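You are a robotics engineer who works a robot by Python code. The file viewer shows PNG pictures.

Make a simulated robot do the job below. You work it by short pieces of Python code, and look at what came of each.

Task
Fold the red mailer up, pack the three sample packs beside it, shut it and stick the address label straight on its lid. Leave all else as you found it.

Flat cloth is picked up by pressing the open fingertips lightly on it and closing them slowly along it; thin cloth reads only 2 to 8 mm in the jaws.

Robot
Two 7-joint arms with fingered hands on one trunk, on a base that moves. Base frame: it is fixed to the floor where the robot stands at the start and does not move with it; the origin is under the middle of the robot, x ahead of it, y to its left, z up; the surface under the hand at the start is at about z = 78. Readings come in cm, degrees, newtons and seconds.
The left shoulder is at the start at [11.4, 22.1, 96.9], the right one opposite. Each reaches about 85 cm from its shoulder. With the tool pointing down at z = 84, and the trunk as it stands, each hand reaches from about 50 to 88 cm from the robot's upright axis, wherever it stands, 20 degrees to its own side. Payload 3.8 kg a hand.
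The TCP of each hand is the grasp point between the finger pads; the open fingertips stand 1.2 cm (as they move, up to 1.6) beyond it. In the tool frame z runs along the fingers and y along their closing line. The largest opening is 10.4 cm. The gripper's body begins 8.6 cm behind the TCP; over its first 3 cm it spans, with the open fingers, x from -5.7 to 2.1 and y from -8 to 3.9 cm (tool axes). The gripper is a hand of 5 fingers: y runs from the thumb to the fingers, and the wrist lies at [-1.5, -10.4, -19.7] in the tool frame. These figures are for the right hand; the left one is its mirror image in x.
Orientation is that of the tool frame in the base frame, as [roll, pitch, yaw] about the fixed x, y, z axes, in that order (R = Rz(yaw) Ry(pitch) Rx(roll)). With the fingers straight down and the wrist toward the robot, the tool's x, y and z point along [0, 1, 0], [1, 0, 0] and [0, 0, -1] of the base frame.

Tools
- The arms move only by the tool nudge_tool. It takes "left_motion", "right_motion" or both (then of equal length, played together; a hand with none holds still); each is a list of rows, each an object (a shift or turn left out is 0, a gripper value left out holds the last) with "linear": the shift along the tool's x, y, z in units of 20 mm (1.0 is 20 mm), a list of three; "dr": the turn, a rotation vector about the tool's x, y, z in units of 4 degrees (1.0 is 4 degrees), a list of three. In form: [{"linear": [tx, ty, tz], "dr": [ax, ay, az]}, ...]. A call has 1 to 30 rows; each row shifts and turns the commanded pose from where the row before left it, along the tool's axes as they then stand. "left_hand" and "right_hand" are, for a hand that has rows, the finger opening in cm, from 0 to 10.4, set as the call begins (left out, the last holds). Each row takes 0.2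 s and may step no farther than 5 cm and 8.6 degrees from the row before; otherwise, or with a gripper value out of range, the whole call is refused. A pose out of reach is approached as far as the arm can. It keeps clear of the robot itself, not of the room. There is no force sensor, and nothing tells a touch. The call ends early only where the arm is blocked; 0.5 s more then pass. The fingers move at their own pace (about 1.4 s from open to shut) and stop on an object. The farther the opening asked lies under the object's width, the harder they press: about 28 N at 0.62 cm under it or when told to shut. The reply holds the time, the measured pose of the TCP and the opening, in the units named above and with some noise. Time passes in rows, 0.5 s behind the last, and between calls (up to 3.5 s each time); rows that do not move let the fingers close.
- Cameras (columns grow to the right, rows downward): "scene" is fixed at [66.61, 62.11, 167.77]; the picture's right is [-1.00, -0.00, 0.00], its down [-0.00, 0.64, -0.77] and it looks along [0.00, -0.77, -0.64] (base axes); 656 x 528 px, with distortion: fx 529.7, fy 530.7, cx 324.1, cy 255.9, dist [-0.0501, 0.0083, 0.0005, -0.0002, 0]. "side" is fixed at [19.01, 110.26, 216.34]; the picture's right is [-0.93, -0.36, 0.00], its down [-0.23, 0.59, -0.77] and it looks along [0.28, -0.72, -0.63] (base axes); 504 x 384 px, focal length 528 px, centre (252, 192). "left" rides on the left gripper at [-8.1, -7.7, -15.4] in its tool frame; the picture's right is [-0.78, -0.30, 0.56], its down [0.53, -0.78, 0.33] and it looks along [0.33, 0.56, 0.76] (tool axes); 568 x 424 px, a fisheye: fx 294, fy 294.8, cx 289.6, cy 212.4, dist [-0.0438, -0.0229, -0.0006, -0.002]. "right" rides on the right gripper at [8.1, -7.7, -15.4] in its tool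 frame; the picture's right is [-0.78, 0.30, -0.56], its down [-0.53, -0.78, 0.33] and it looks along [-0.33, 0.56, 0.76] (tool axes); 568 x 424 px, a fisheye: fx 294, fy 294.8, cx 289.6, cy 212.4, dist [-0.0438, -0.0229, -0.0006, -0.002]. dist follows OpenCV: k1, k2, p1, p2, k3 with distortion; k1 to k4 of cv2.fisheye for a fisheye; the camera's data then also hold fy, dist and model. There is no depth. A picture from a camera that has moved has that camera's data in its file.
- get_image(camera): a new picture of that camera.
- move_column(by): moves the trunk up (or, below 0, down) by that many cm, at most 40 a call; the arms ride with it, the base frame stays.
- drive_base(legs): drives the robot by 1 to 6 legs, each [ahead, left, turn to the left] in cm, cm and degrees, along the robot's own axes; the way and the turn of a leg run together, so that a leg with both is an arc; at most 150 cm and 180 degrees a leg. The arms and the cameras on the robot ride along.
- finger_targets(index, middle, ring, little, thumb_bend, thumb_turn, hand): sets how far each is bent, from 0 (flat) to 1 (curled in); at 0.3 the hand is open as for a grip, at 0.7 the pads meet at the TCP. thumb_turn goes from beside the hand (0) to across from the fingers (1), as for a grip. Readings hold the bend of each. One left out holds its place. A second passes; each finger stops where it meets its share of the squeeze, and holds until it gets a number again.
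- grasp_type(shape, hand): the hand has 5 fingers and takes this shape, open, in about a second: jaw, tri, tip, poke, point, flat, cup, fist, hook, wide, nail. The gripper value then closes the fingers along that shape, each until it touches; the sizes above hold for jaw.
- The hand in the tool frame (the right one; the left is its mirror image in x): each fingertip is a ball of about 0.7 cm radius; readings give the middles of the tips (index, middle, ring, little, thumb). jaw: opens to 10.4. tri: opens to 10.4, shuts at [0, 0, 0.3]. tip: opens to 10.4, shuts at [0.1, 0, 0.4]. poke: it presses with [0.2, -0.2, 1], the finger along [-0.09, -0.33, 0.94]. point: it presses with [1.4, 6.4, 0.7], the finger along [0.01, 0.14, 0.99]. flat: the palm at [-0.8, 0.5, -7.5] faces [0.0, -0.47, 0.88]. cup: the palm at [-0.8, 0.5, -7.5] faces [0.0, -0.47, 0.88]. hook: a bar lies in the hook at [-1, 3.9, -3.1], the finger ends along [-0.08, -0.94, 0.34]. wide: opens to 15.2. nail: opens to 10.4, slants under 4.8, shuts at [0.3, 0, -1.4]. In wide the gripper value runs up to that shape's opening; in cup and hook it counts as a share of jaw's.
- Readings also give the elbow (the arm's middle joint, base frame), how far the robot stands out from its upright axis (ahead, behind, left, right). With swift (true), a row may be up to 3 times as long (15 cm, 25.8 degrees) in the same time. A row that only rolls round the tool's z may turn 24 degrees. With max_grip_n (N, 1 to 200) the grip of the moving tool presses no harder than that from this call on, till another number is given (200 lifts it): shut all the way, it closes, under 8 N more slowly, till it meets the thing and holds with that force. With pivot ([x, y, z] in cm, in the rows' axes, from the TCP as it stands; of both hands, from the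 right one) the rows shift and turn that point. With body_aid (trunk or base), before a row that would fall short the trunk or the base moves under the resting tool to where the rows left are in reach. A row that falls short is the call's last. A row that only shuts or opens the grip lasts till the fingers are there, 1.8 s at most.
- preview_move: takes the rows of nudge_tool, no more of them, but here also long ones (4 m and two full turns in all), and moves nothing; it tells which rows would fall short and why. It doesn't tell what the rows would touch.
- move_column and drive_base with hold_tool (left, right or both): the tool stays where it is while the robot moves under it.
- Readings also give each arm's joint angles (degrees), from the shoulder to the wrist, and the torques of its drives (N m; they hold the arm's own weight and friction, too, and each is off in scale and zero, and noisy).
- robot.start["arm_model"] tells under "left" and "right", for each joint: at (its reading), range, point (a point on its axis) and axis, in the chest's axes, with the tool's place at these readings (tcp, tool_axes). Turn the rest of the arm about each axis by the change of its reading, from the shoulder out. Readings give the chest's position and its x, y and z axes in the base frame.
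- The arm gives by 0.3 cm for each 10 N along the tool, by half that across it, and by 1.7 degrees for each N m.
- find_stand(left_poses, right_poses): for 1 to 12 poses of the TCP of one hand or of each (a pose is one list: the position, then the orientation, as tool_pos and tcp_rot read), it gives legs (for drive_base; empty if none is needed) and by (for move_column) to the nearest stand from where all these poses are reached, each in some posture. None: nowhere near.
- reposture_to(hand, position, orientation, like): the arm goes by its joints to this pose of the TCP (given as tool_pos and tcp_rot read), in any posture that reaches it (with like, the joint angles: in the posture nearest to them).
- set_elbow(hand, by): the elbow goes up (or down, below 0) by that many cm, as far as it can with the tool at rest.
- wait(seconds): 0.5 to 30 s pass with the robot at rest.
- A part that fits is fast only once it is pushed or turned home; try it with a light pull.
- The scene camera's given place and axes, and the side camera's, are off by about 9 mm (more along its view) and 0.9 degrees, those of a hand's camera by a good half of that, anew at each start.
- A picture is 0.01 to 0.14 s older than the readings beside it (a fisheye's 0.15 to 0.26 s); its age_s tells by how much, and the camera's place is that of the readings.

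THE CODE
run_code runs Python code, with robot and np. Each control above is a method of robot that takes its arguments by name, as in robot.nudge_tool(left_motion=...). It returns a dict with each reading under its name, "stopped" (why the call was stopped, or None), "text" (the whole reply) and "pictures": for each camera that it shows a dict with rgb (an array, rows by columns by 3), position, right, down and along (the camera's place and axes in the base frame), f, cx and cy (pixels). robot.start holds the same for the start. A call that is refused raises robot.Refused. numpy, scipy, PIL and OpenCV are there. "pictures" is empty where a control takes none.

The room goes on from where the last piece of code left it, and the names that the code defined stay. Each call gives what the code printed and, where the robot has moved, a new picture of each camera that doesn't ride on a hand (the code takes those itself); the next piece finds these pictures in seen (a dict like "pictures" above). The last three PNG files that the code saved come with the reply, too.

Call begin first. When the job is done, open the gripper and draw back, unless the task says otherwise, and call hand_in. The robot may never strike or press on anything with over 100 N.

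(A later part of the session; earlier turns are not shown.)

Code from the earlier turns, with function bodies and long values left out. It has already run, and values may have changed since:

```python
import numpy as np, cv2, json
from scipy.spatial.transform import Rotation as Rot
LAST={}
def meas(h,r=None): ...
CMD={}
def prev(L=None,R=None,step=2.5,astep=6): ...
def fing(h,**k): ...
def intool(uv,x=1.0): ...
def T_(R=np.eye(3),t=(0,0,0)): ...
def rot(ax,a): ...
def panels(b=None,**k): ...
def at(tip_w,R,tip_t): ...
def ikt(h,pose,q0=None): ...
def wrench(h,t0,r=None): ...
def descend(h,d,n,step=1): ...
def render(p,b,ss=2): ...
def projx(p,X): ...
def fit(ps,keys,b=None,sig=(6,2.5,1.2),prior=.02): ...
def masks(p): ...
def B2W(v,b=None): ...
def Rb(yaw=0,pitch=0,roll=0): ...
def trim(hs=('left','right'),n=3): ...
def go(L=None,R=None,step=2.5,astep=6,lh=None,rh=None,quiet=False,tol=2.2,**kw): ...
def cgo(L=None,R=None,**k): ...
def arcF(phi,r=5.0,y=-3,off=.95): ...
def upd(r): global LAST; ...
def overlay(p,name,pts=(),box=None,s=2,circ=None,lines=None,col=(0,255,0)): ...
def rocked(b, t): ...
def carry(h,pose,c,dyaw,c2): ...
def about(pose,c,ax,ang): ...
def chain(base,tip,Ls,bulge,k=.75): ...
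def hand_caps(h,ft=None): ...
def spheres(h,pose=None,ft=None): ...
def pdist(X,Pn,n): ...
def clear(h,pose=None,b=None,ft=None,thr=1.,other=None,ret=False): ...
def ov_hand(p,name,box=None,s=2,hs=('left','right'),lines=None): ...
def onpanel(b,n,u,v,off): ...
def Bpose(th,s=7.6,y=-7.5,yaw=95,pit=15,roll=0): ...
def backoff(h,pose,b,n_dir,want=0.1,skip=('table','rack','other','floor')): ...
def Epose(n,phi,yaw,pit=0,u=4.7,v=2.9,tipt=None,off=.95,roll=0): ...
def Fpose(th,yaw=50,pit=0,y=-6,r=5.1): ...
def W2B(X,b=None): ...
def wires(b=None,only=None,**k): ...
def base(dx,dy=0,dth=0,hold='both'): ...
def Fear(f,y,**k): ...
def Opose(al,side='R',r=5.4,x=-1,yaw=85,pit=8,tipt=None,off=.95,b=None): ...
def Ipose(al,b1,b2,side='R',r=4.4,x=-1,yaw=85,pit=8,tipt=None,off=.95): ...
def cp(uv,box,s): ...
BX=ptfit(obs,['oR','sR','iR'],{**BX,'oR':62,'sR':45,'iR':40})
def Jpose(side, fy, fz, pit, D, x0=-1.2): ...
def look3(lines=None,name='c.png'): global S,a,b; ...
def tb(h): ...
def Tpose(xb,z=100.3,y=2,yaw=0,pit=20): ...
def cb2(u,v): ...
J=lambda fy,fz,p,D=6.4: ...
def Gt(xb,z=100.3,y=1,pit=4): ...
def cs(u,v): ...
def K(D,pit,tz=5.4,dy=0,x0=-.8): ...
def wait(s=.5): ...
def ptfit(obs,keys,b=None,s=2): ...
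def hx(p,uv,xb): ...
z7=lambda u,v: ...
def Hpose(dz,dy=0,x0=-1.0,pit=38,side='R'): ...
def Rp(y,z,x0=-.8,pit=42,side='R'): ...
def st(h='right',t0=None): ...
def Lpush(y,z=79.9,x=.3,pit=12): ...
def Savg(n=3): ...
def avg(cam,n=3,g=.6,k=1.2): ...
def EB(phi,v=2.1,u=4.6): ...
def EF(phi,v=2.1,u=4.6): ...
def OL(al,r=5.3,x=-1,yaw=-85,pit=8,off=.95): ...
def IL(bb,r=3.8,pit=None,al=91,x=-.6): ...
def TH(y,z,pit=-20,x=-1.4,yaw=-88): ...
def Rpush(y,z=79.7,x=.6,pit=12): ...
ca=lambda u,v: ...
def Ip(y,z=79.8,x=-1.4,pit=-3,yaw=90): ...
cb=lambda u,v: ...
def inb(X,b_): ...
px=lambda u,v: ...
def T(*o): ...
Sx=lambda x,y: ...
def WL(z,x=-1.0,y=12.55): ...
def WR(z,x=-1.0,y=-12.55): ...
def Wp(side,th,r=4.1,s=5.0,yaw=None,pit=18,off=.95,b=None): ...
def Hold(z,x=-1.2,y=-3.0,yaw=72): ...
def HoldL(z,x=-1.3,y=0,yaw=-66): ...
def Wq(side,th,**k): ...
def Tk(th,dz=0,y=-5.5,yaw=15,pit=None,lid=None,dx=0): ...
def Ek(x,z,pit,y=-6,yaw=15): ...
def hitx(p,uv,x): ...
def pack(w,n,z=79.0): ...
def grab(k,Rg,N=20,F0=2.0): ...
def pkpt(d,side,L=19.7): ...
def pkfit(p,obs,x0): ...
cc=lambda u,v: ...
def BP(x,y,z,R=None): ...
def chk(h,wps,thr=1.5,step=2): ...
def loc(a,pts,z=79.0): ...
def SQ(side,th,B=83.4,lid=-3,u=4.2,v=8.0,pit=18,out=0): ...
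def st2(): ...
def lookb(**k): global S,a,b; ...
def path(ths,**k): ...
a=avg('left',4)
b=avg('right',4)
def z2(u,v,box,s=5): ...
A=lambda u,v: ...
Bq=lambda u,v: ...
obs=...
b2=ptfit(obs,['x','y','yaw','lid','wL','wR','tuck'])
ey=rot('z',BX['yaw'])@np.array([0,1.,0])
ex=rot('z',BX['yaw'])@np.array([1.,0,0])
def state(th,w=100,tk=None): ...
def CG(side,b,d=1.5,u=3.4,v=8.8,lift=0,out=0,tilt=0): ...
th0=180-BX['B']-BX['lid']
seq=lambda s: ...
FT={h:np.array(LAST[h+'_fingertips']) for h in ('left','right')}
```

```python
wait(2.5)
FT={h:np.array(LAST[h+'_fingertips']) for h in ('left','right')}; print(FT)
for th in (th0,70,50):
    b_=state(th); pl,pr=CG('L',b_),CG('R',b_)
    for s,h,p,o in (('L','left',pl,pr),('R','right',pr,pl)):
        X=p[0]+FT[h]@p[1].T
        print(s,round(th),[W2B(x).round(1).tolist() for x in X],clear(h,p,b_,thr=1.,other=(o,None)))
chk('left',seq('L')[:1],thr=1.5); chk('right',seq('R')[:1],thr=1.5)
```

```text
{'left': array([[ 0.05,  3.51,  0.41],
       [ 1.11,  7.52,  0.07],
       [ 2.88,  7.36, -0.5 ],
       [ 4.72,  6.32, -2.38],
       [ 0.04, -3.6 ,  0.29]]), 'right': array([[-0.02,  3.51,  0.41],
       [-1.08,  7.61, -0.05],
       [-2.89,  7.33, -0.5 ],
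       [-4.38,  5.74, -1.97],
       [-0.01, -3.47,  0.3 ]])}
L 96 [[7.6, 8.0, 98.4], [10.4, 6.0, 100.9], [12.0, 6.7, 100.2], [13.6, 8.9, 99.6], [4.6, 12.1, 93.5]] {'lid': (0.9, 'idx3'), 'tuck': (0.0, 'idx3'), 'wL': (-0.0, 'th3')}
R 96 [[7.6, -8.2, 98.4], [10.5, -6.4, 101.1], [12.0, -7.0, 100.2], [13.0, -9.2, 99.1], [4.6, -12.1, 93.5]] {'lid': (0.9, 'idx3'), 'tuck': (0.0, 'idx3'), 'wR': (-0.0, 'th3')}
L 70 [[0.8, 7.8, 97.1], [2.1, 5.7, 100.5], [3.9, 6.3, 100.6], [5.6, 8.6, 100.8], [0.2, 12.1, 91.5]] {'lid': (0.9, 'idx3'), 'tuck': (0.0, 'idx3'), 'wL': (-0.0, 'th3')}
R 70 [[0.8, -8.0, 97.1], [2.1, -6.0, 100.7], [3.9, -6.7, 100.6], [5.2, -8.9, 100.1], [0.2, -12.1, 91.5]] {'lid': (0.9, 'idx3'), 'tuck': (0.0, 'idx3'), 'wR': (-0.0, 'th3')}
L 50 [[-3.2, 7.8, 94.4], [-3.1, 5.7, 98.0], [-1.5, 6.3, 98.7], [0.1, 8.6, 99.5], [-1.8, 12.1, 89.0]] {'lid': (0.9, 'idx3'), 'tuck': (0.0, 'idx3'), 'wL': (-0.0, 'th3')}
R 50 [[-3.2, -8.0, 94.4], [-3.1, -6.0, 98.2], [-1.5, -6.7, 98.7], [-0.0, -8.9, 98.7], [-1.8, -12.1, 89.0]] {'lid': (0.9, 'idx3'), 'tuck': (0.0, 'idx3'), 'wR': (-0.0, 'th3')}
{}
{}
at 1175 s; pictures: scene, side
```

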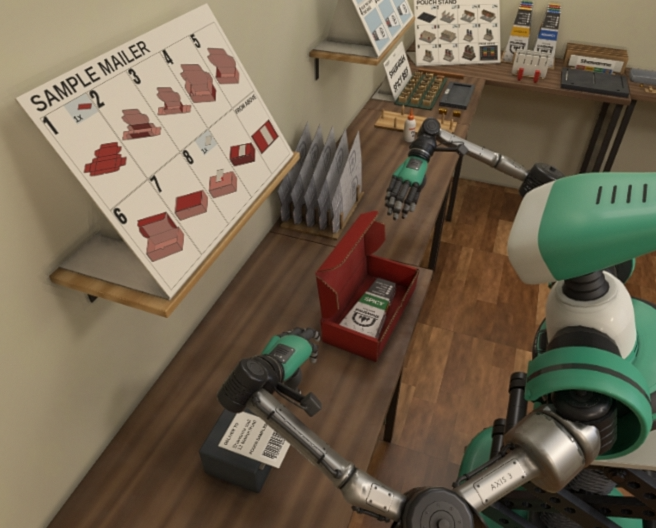

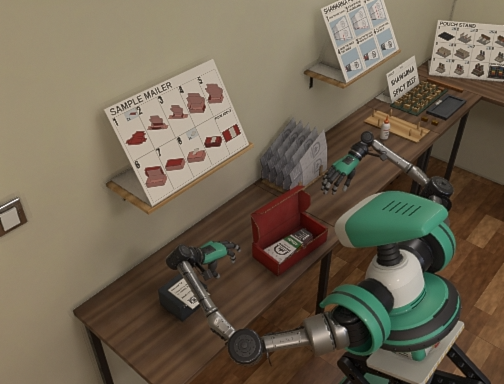

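```python
s0=state(th0)
go(L=CG('L',s0,lift=.6,out=7),R=CG('R',s0,lift=.6,out=7),step=2,astep=5,quiet=True)
go(L=CG('L',s0,lift=.6,out=2.4),R=CG('R',s0,lift=.6,out=2.4),step=1); wait(.5)
TL=np.array(LAST['left_joint torques']); TR=np.array(LAST['right_joint torques'])
def st2():
    for h,t in (('left',TL),('right',TR)):
        print(h,'idx',tb(h)[0].round(2),'th',tb(h)[4].round(2),'err',(meas(h)[0]-CMD[h][0]).round(2),'F',wrench(h,t).round(1),'dft',(np.array(LAST[h+'_fingertips'])-FT[h])[[0,4]].round(2).tolist())
st2(); lookb()
```

```text
left [69.28 10.78 96.36]  err [ 0.16  0.16 -0.09] ang 0.3 gap 5.54 q [74.3, 35.6, -31.0, 79.1, 139.4, -65.9, -37.6]
right [ 66.52 -15.92  96.6 ]  err [-0.12  0.    0.23] ang 0.2 gap 5.45 q [56.7, 53.0, -16.0, 91.5, 147.5, -60.9, -39.0]
left idx [ 8.11 11.56 98.86] th [ 4.74 14.72 93.46] err [ 0.16  0.19 -0.09] F [-0. -0. -0.] dft [[0.0, 0.0, 0.0], [0.0, 0.0, 0.0]]
right idx [  7.84 -11.69  99.21] th [  4.46 -14.53  93.8 ] err [-0.13 -0.01  0.26] F [-0. -0. -0.] dft [[0.0, 0.0, 0.0], [0.0, 0.0, 0.0]]
at 1180 s; pictures: scene, side, a.png, b.png
```

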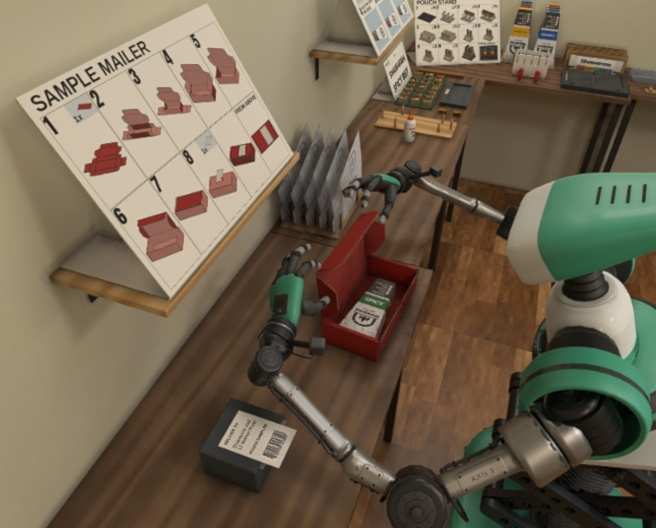

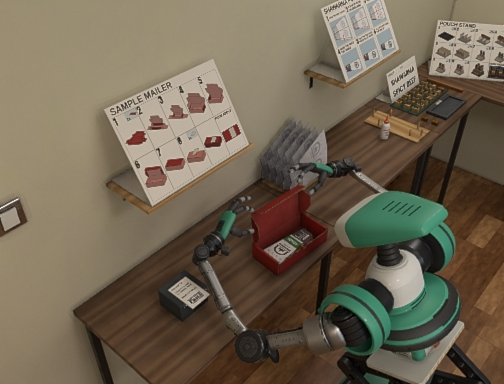

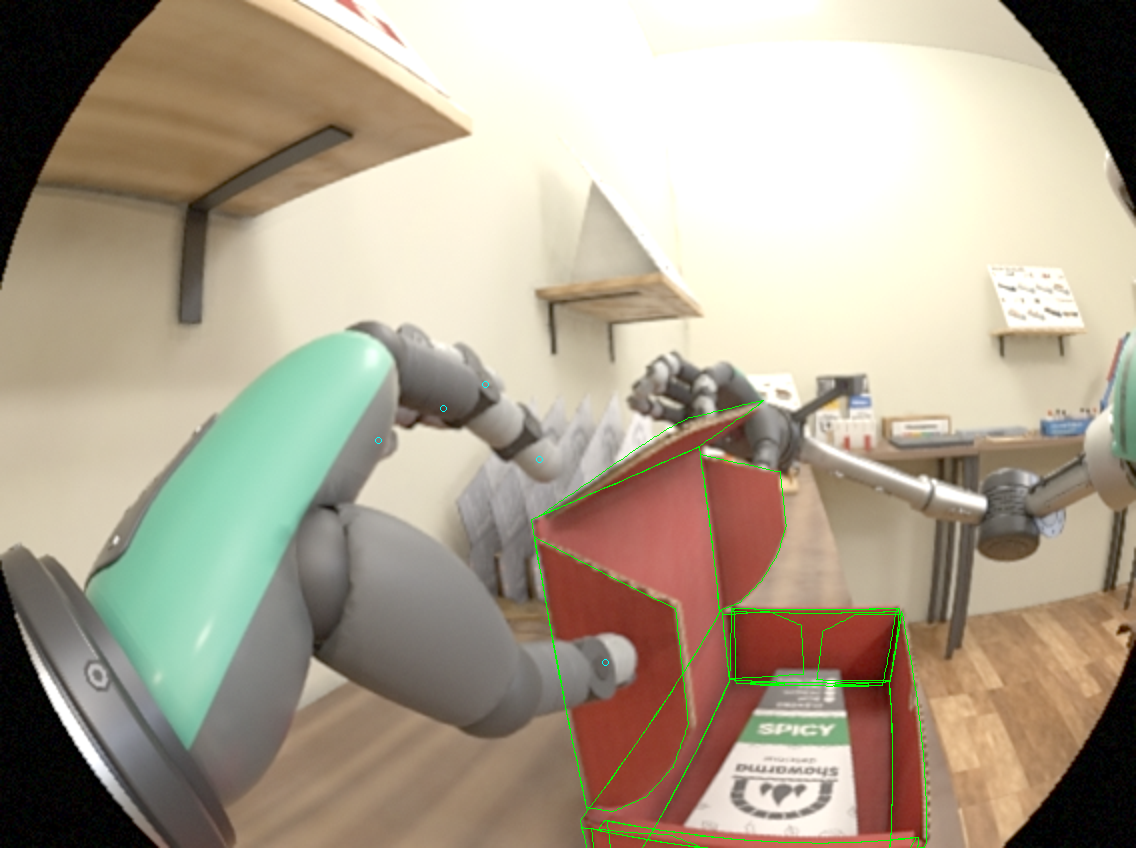

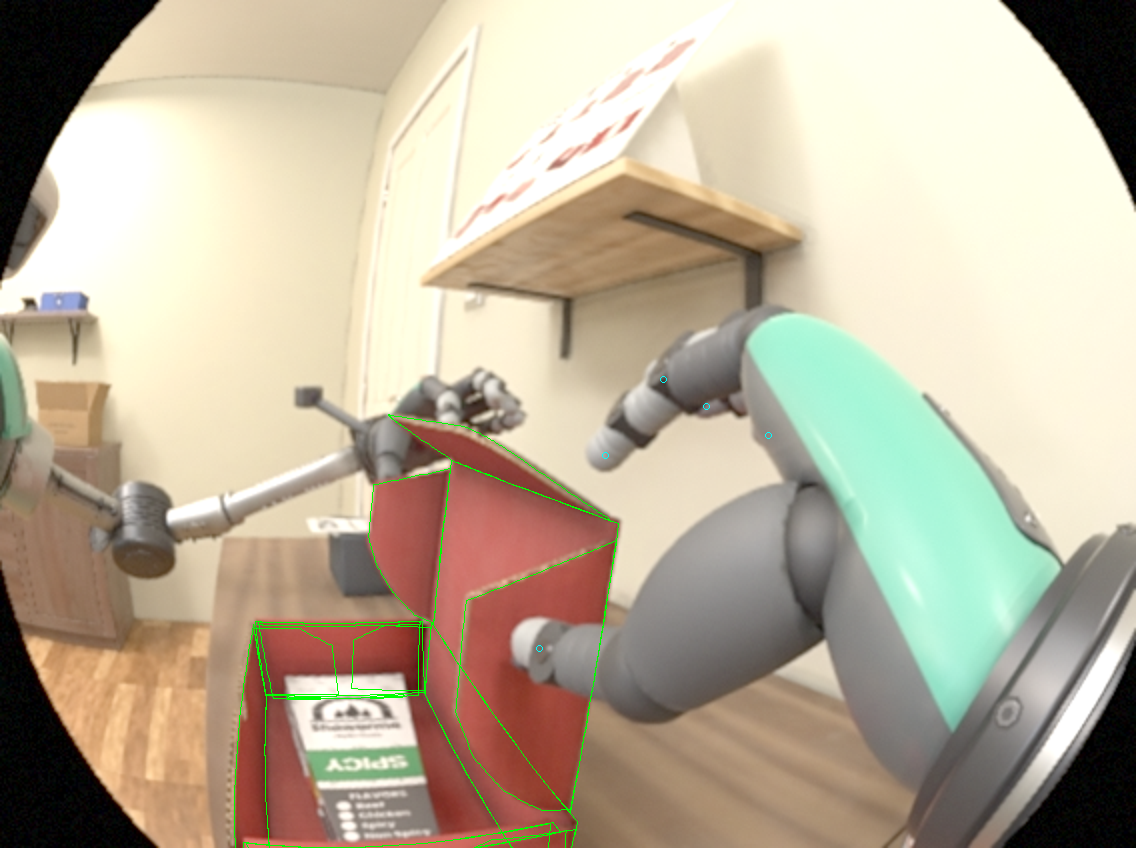

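```python
go(L=CG('L',s0,lift=.4),R=CG('R',s0,lift=.4),step=.4,quiet=True); st2()
def swing(ths,**k):
    go(L=[CG('L',state(t),**k) for t in ths],R=[CG('R',state(t),**k) for t in ths],step=.35,astep=2,quiet=True); st2()
    b_=state(ths[-1]); lookb(**{n:b_[n] for n in ('B','lid','wL','wR','tuck')})
swing([93,90,86,82])
```

```text
left idx [ 8.05  8.79 98.69] th [ 4.74 12.32 93.48] err [ 0.18  0.19 -0.07] F [-2.1  4.2 -1.7] dft [[0.0, 0.0, 0.0], [0.0, 0.0, 0.0]]
right idx [ 7.56 -8.99 98.92] th [  4.27 -12.26  93.7 ] err [-0.32 -0.11  0.15] F [-1.9 -3.9 -1.4] dft [[0.0, 0.0, 0.0], [0.0, 0.0, 0.0]]
left idx [ 3.67  7.9  98.09] th [ 2.08 12.21 92.49] err [ 0.08  0.11 -0.1 ] F [-1.3  1.7  1.6] dft [[-0.1, 0.08, 0.03], [0.13, -0.05, 0.06]]
right idx [ 3.42 -8.16 98.23] th [  1.59 -12.31  92.75] err [-0.27 -0.07  0.12] F [-2.6 -4.  -0.3] dft [[0.0, 0.0, 0.0], [0.03, -0.13, -0.02]]
at 1185 s; pictures: scene, side, a.png, b.png
```

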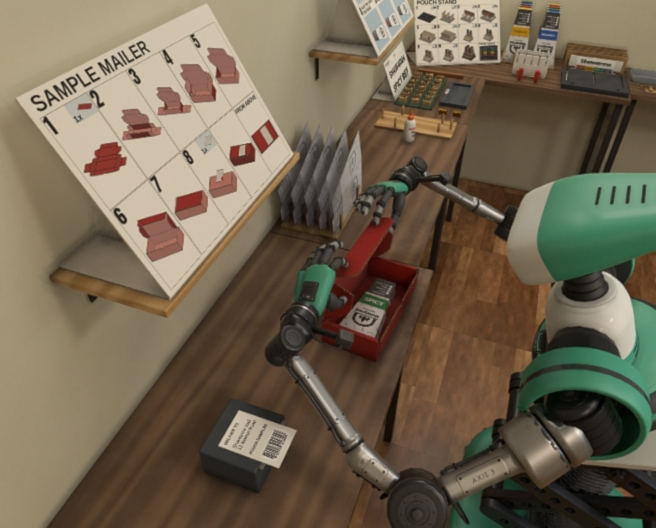

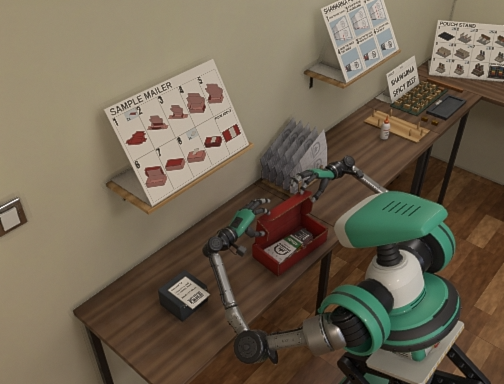

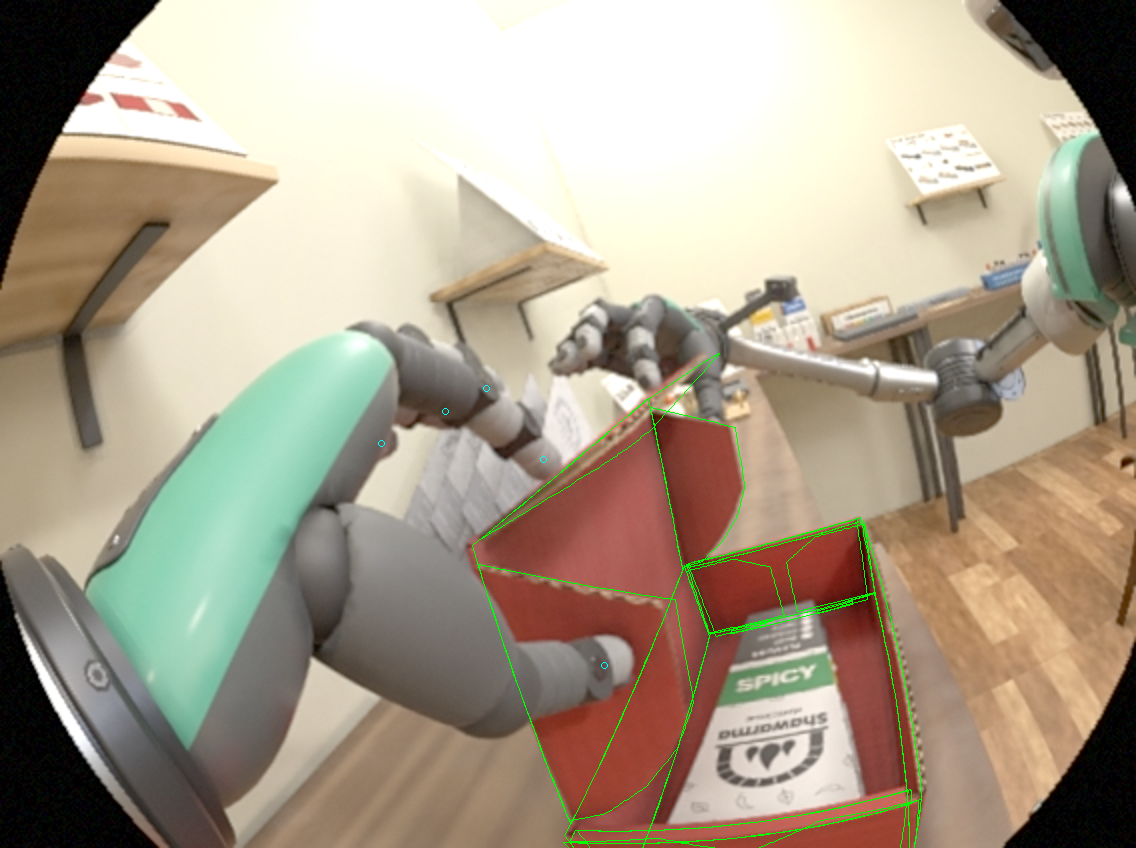

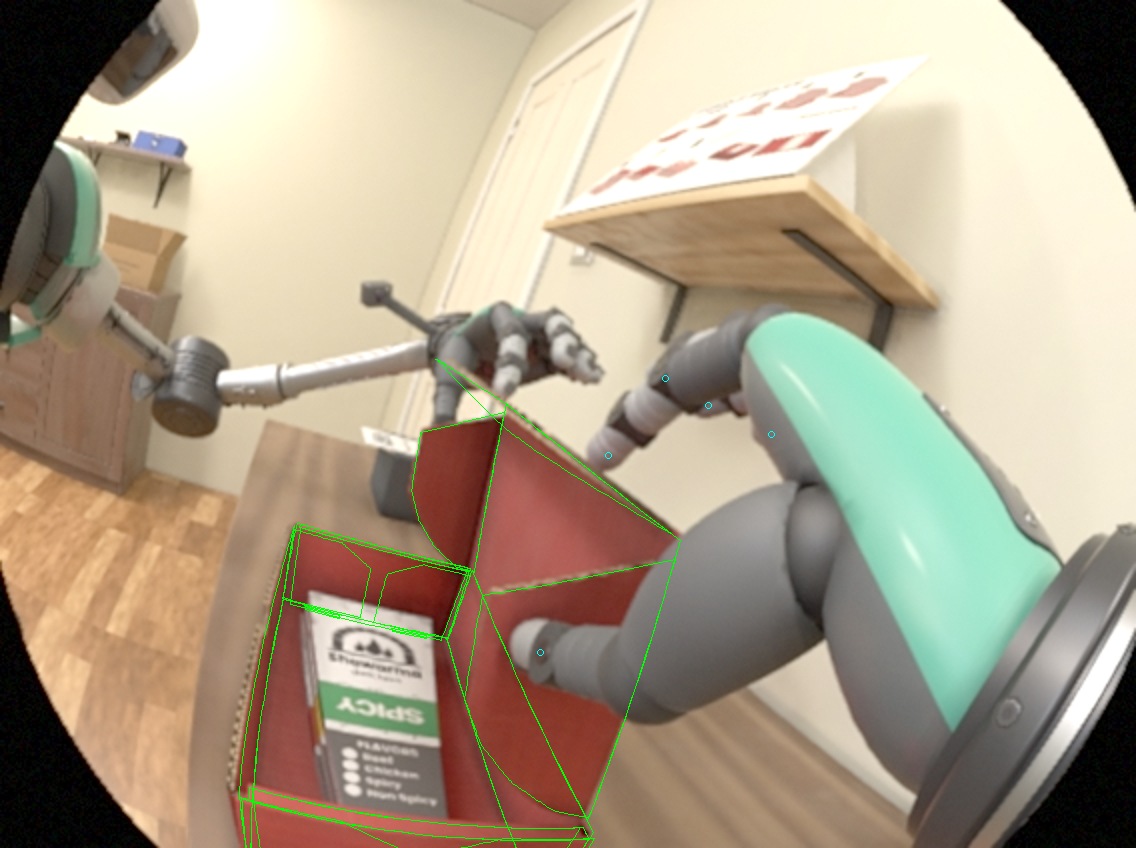

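```python
swing([79,76,73,70,67,64])
```

```text
left idx [-0.42  7.74 96.47] th [-0.5  12.2  90.77] err [ 0.06  0.11 -0.1 ] F [-0.9  0.3  5. ] dft [[0.03, 0.16, 0.03], [-0.09, 0.04, 0.01]]
right idx [-0.66 -8.14 96.63] th [ -0.66 -12.36  90.91] err [-0.18 -0.15  0.16] F [-2.3 -3.   1.9] dft [[0.0, 0.0, 0.0], [0.03, -0.13, -0.02]]
at 1188 s; pictures: scene, side, a.png, b.png
```

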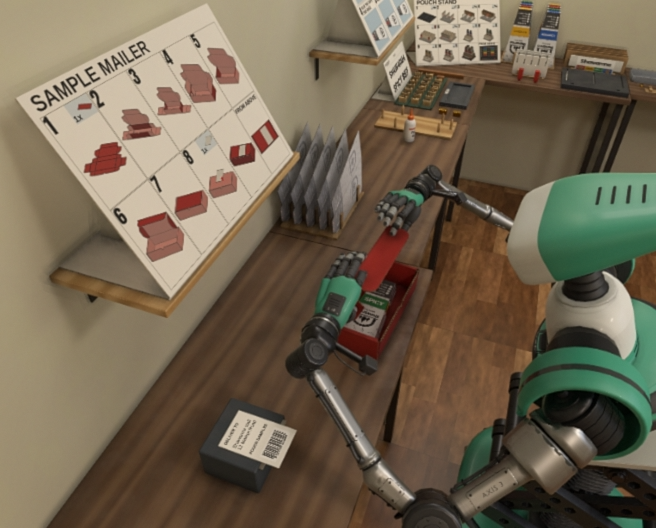

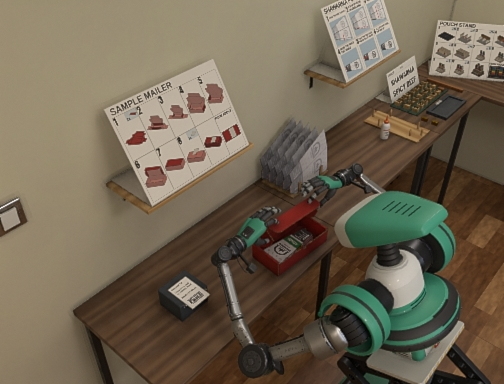

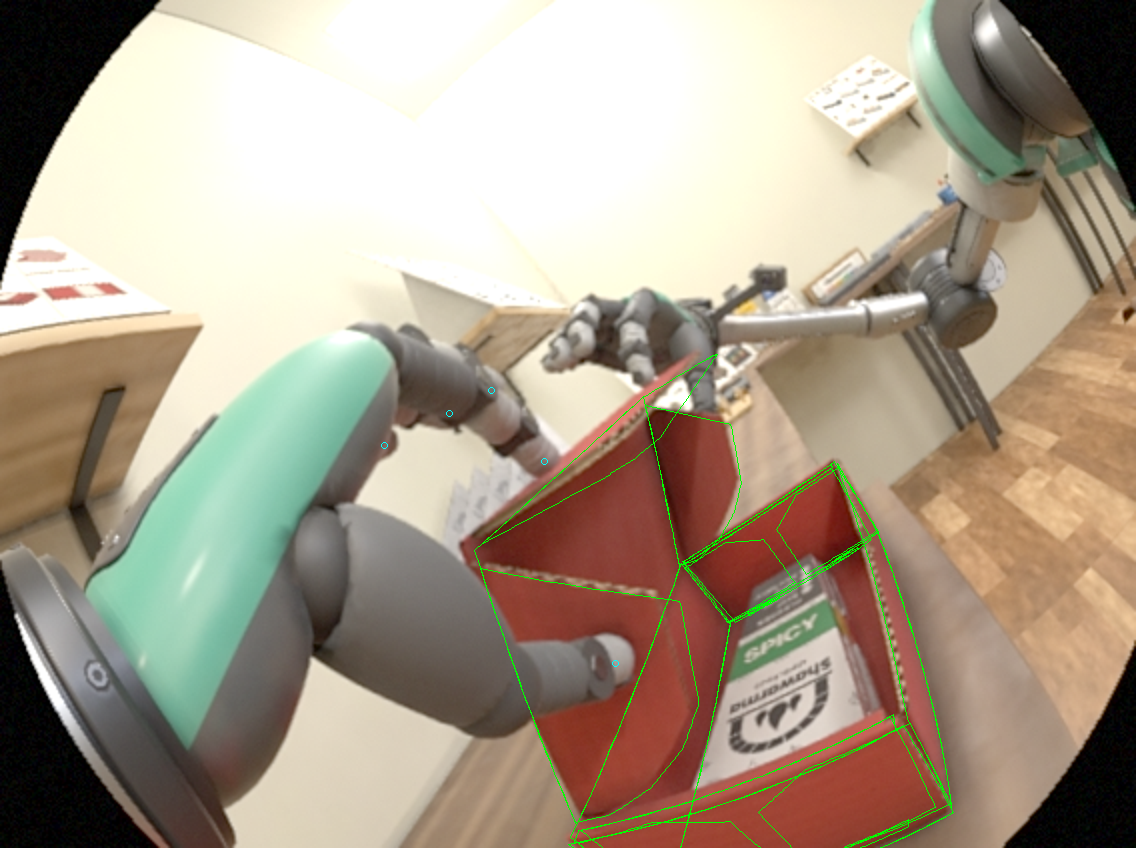

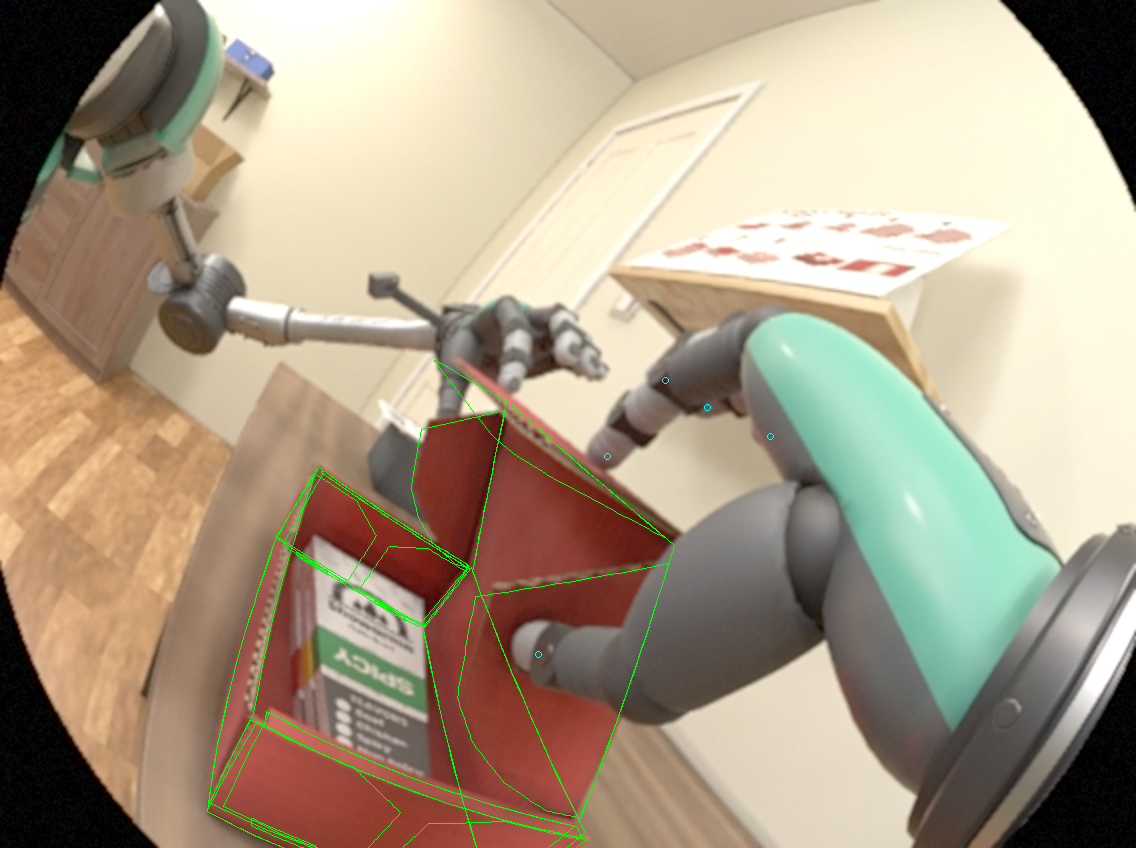

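```python
for th in (52,40,34):
    b_=state(th); print(th,clear('left',CG('L',b_),b_,thr=1.2),clear('right',CG('R',b_),b_,thr=1.2))
swing([60,56,52,48,44,40])
```

```text
52 {'lid': (0.9, 'idx3'), 'tuck': (0.1, 'idx3'), 'wL': (-0.0, 'th3')} {'lid': (0.9, 'idx3'), 'tuck': (0.0, 'idx3'), 'wR': (0.1, 'th3')}
40 {'lid': (0.9, 'idx3'), 'tuck': (0.1, 'idx3'), 'wL': (-0.0, 'th3')} {'lid': (0.9, 'idx3'), 'tuck': (0.0, 'idx3'), 'wR': (0.1, 'th3')}
34 {'lid': (0.9, 'idx3'), 'tuck': (0.1, 'idx3'), 'wL': (-0.0, 'th3'), 'oL': (1.1, 'th3'), 'sL': (1.1, 'th3'), 'iL': (1.1, 'th3')} {'lid': (0.9, 'idx3'), 'tuck': (0.0, 'idx3'), 'wR': (0.1, 'th3'), 'oR': (1.0, 'th3'), 'sR': (1.0, 'th3'), 'iR': (1.0, 'th3')}
left idx [-4.84  7.73 92.93] th [-2.51 12.16 87.57] err [0.04 0.09 0.15] F [ 0.3 -0.3  7.5] dft [[0.01, 0.26, -0.05], [-0.09, 0.04, 0.01]]
right idx [-4.96 -7.99 92.71] th [ -2.61 -12.21  87.49] err [-0.18 -0.    0.15] F [-0.6 -2.8  4.9] dft [[0.0, 0.0, 0.0], [0.03, -0.13, -0.02]]
at 1192 s; pictures: scene, side, a.png, b.png
```

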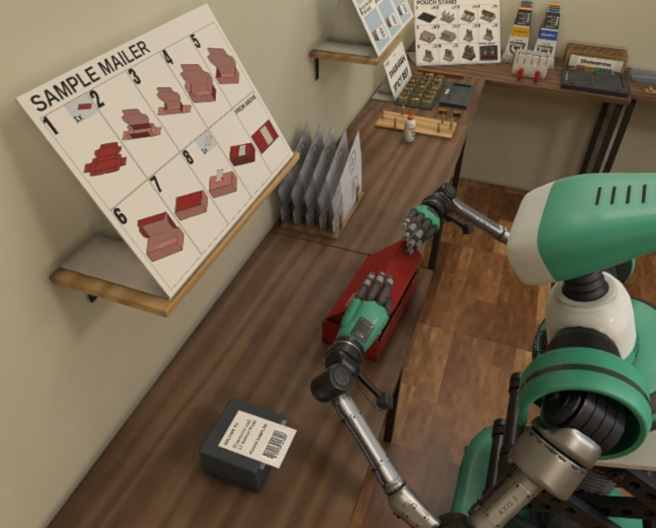

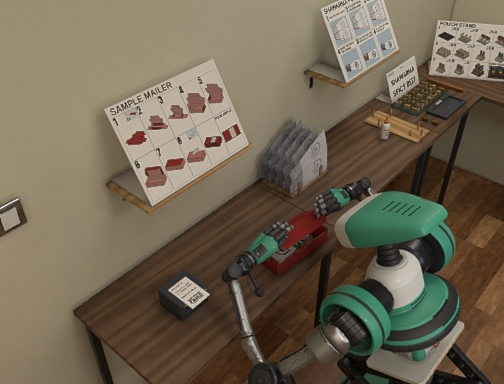

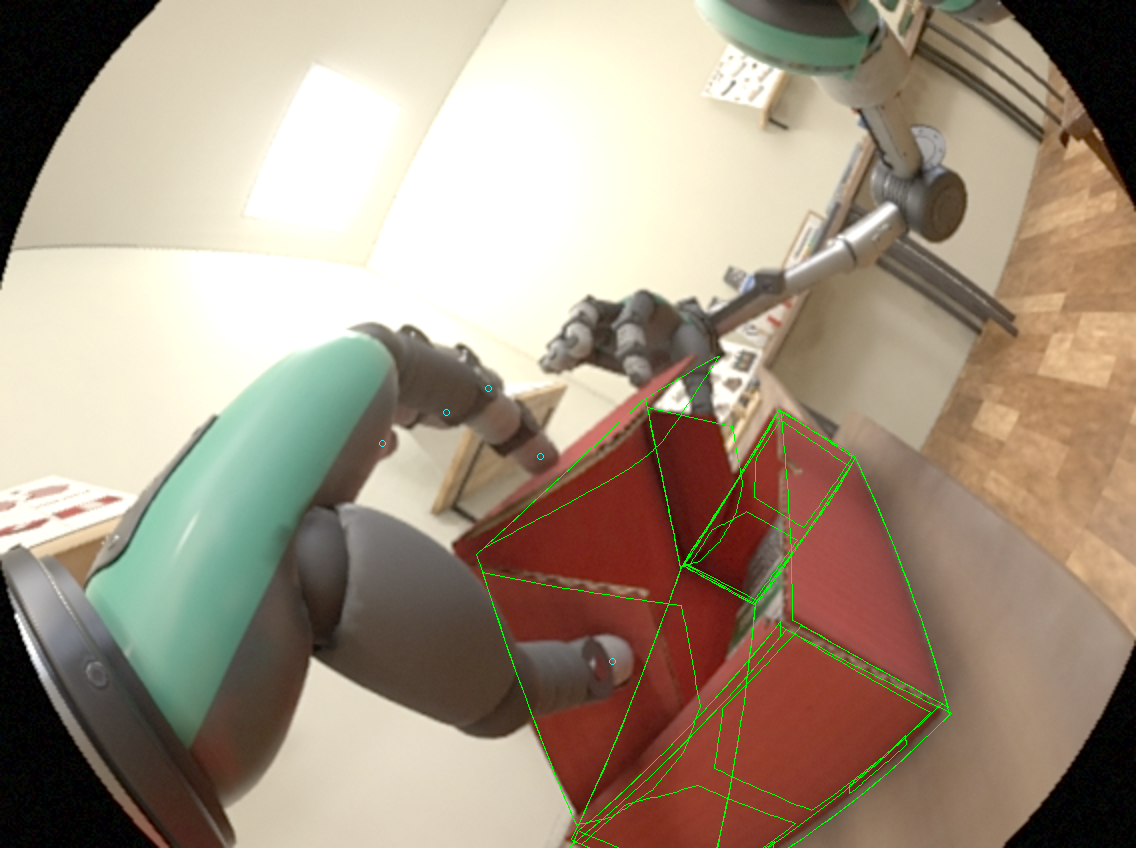

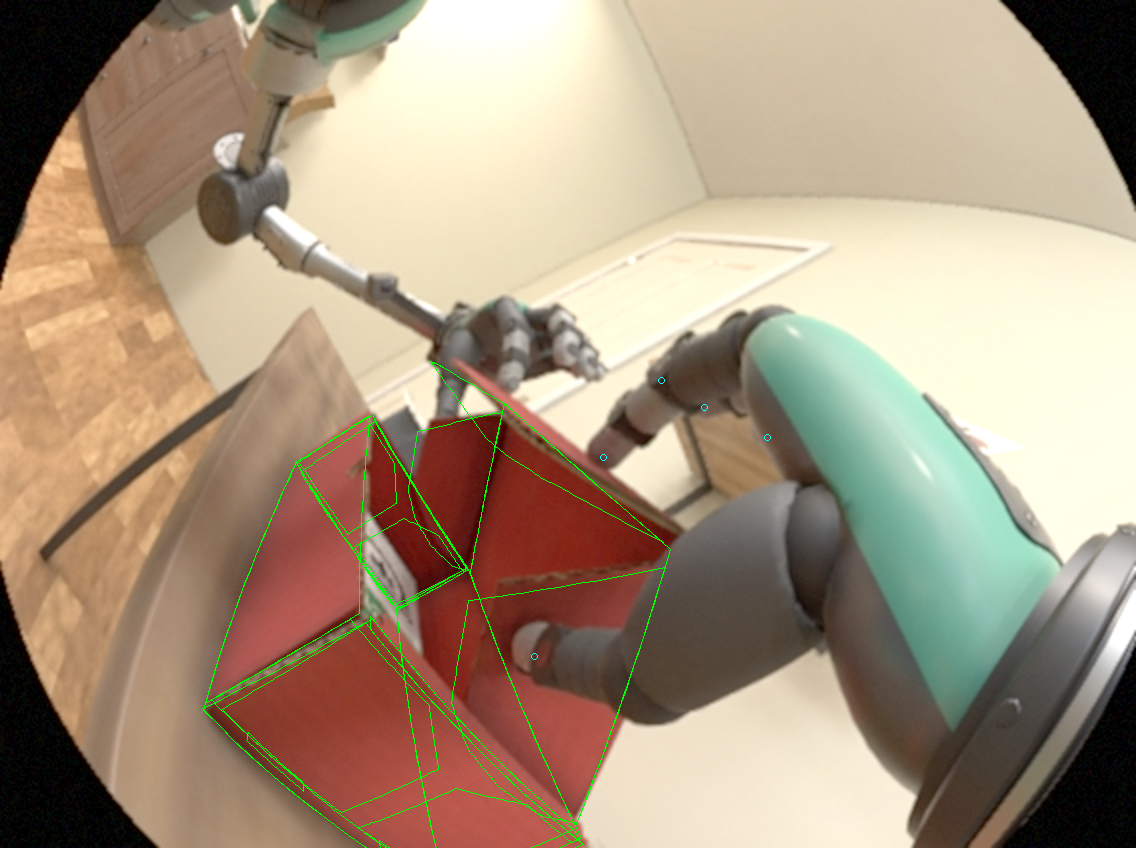

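```python
def tilt_about_idx(h,pose,ang):
    sg=1 if h=='left' else -1
    return about(pose,pose[0]+pose[1]@FT[h][0],ex,sg*ang)
PL=[tilt_about_idx('left',CMD['left'],t) for t in (10,20,30)]; PR=[tilt_about_idx('right',CMD['right'],t) for t in (10,20,30)]
for h,P in (('left',PL),('right',PR)): print([W2B(x).round(1).tolist() for x in P[-1][0]+FT[h]@P[-1][1].T])
def shift_to(h,pose,th):
    tgt=onpanel(state(th),'tuck',1.5,0,-.92); cur=pose[0]+pose[1]@FT[h][0]; d=tgt-cur; d-=ey*(d@ey); return (pose[0]+d,pose[1])
ths=[37,34,31,28,25,22]
QL=[shift_to('left',PL[-1],t) for t in ths]; QR=[shift_to('right',PR[-1],t) for t in ths]
b_=state(25); print(clear('left',QL[-1],b_,thr=1,other=(QR[-1],None)),clear('right',QR[-1],b_,thr=1,other=(QL[-1],None)))
r=prev(L=PL+QL,R=PR+QR)
```

```text
[[-4.8, 7.8, 92.6], [-5.3, 4.2, 94.6], [-3.8, 4.2, 95.8], [-2.5, 5.6, 97.8], [-2.4, 14.1, 90.3]]
[[-4.8, -8.0, 92.6], [-5.4, -4.4, 94.8], [-3.8, -4.5, 95.9], [-2.4, -6.3, 97.2], [-2.4, -14.1, 90.2]]
{'tuck': (-0.1, 'idx3')} {'tuck': (-0.3, 'idx3')}
every row is in reach
left fingertips at the last pose, as now bent (base frame): [[54.2, -13.6, 88.7], [52.4, -16.5, 90.7], [53.8, -17.0, 91.8], [55.6, -16.4, 93.9], [59.3, -8.7, 86.3]]
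right fingertips at the last pose, as now bent (base frame): [[47.3, -27.7, 88.8], [48.4, -24.2, 91.1], [49.7, -25.0, 92.3], [50.3, -26.8, 94.2], [46.7, -34.3, 86.4]]
at 1192 s; pictures: scene, side
```

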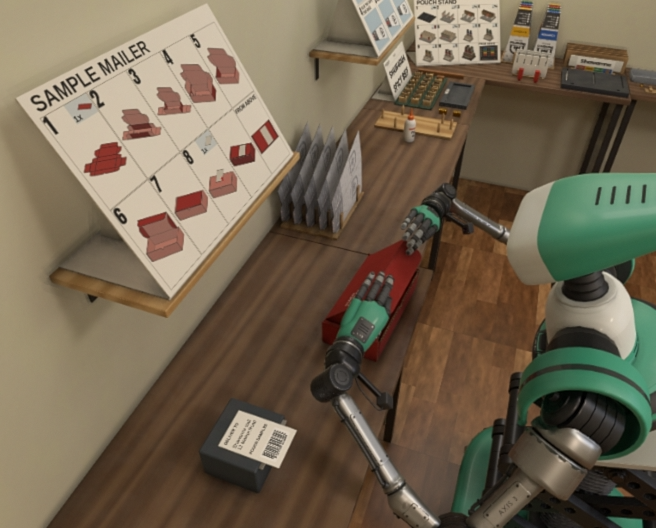

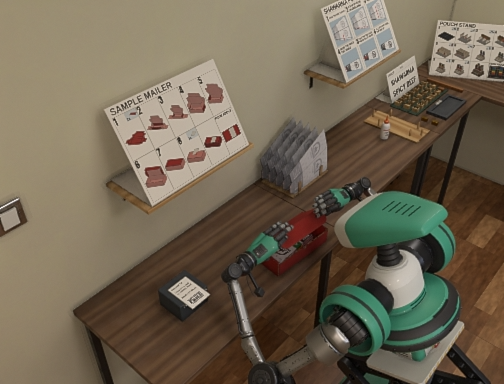

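```python
go(L=PL,R=PR,step=.8,astep=3,quiet=True); st2()
go(L=QL,R=QR,step=.35,astep=2,quiet=True); st2()
b_=state(26); lookb(B=89.5,lid=b_['lid'],wL=88,wR=88,tuck=72)
```

```text
left idx [-4.9   7.68 92.71] th [-2.62 14.21 90.27] err [-0.05  0.15  0.01] F [-8.2  2.5  6. ] dft [[0.01, 0.26, -0.05], [-0.09, 0.04, 0.01]]
right idx [-5.02 -8.11 92.81] th [ -2.71 -14.39  90.42] err [-0.27 -0.12  0.26] F [-8.2 -2.7  3.4] dft [[0.0, 0.0, 0.0], [0.03, -0.13, -0.02]]
left idx [-7.01  7.73 88.86] th [-4.66 14.18 86.51] err [-0.16  0.14  0.14] F [-6.8  0.   7.7] dft [[-0.08, 0.18, -0.02], [-0.09, 0.04, 0.01]]
right idx [-6.88 -7.99 89.01] th [ -4.56 -14.26  86.58] err [-0.18 -0.01  0.33] F [-5.3  1.3  6. ] dft [[0.0, 0.0, 0.0], [0.03, -0.13, -0.02]]
at 1199 s; pictures: scene, side, a.png, b.png
```

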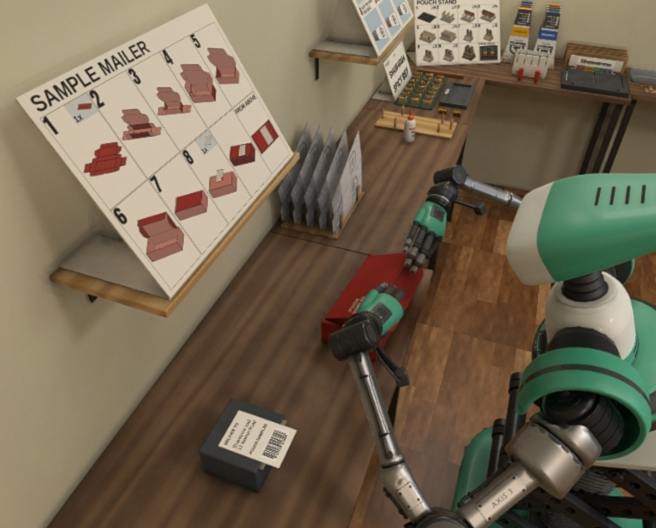

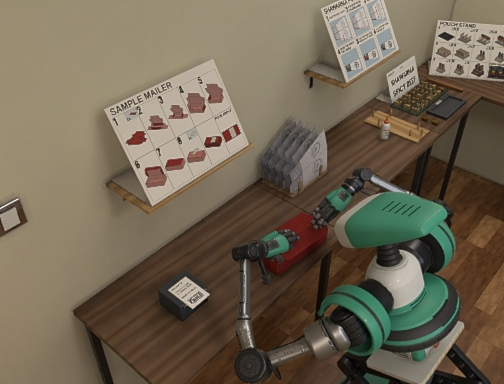

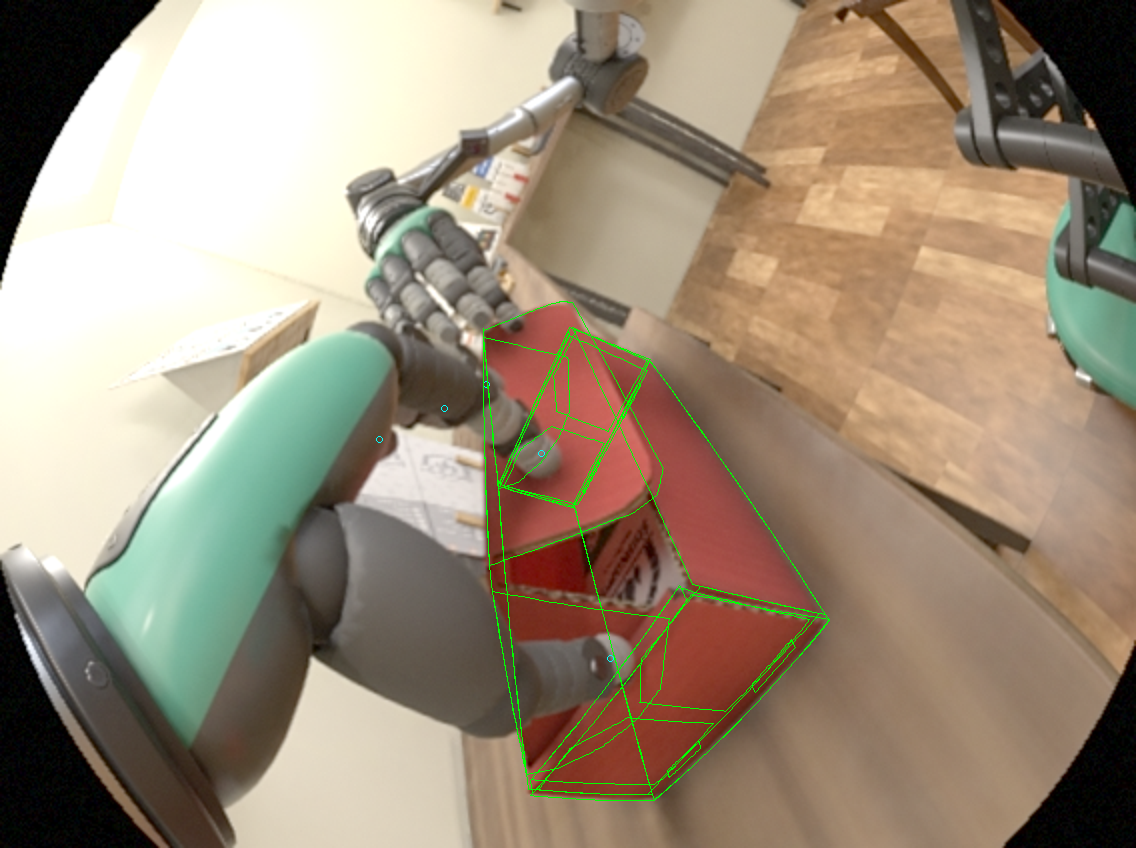

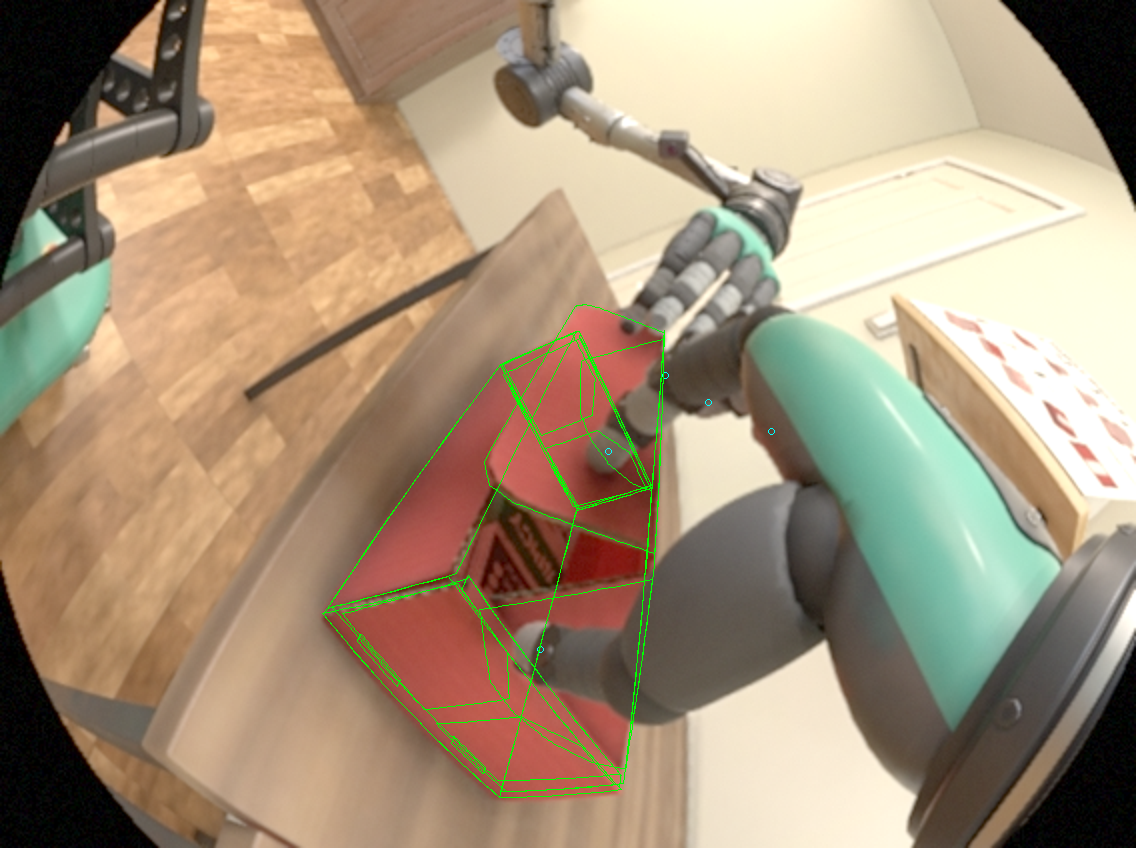

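```python
ths=[26,30,35,40,45,50,55,60]
UL=[shift_to('left',PL[-1],t) for t in ths]; UR=[shift_to('right',PR[-1],t) for t in ths]
go(L=UL,R=UR,step=.6,astep=2,quiet=True); st2(); lookb(B=88,lid=40,wL=88,wR=88,tuck=66)
```

```text
left idx [-1.34  8.02 95.87] th [ 0.95 14.35 93.57] err [ 0.09  0.28 -0.08] F [-6.8  3.8  2. ] dft [[-0.08, 0.04, -0.02], [-0.09, 0.04, 0.01]]
right idx [-1.48 -8.06 95.96] th [  0.83 -14.33  93.53] err [-0.17 -0.08 -0.  ] F [-7.5 -4.6  0.5] dft [[0.0, 0.0, 0.0], [0.03, -0.13, -0.02]]
at 1203 s; pictures: scene, side, a.png, b.png
```

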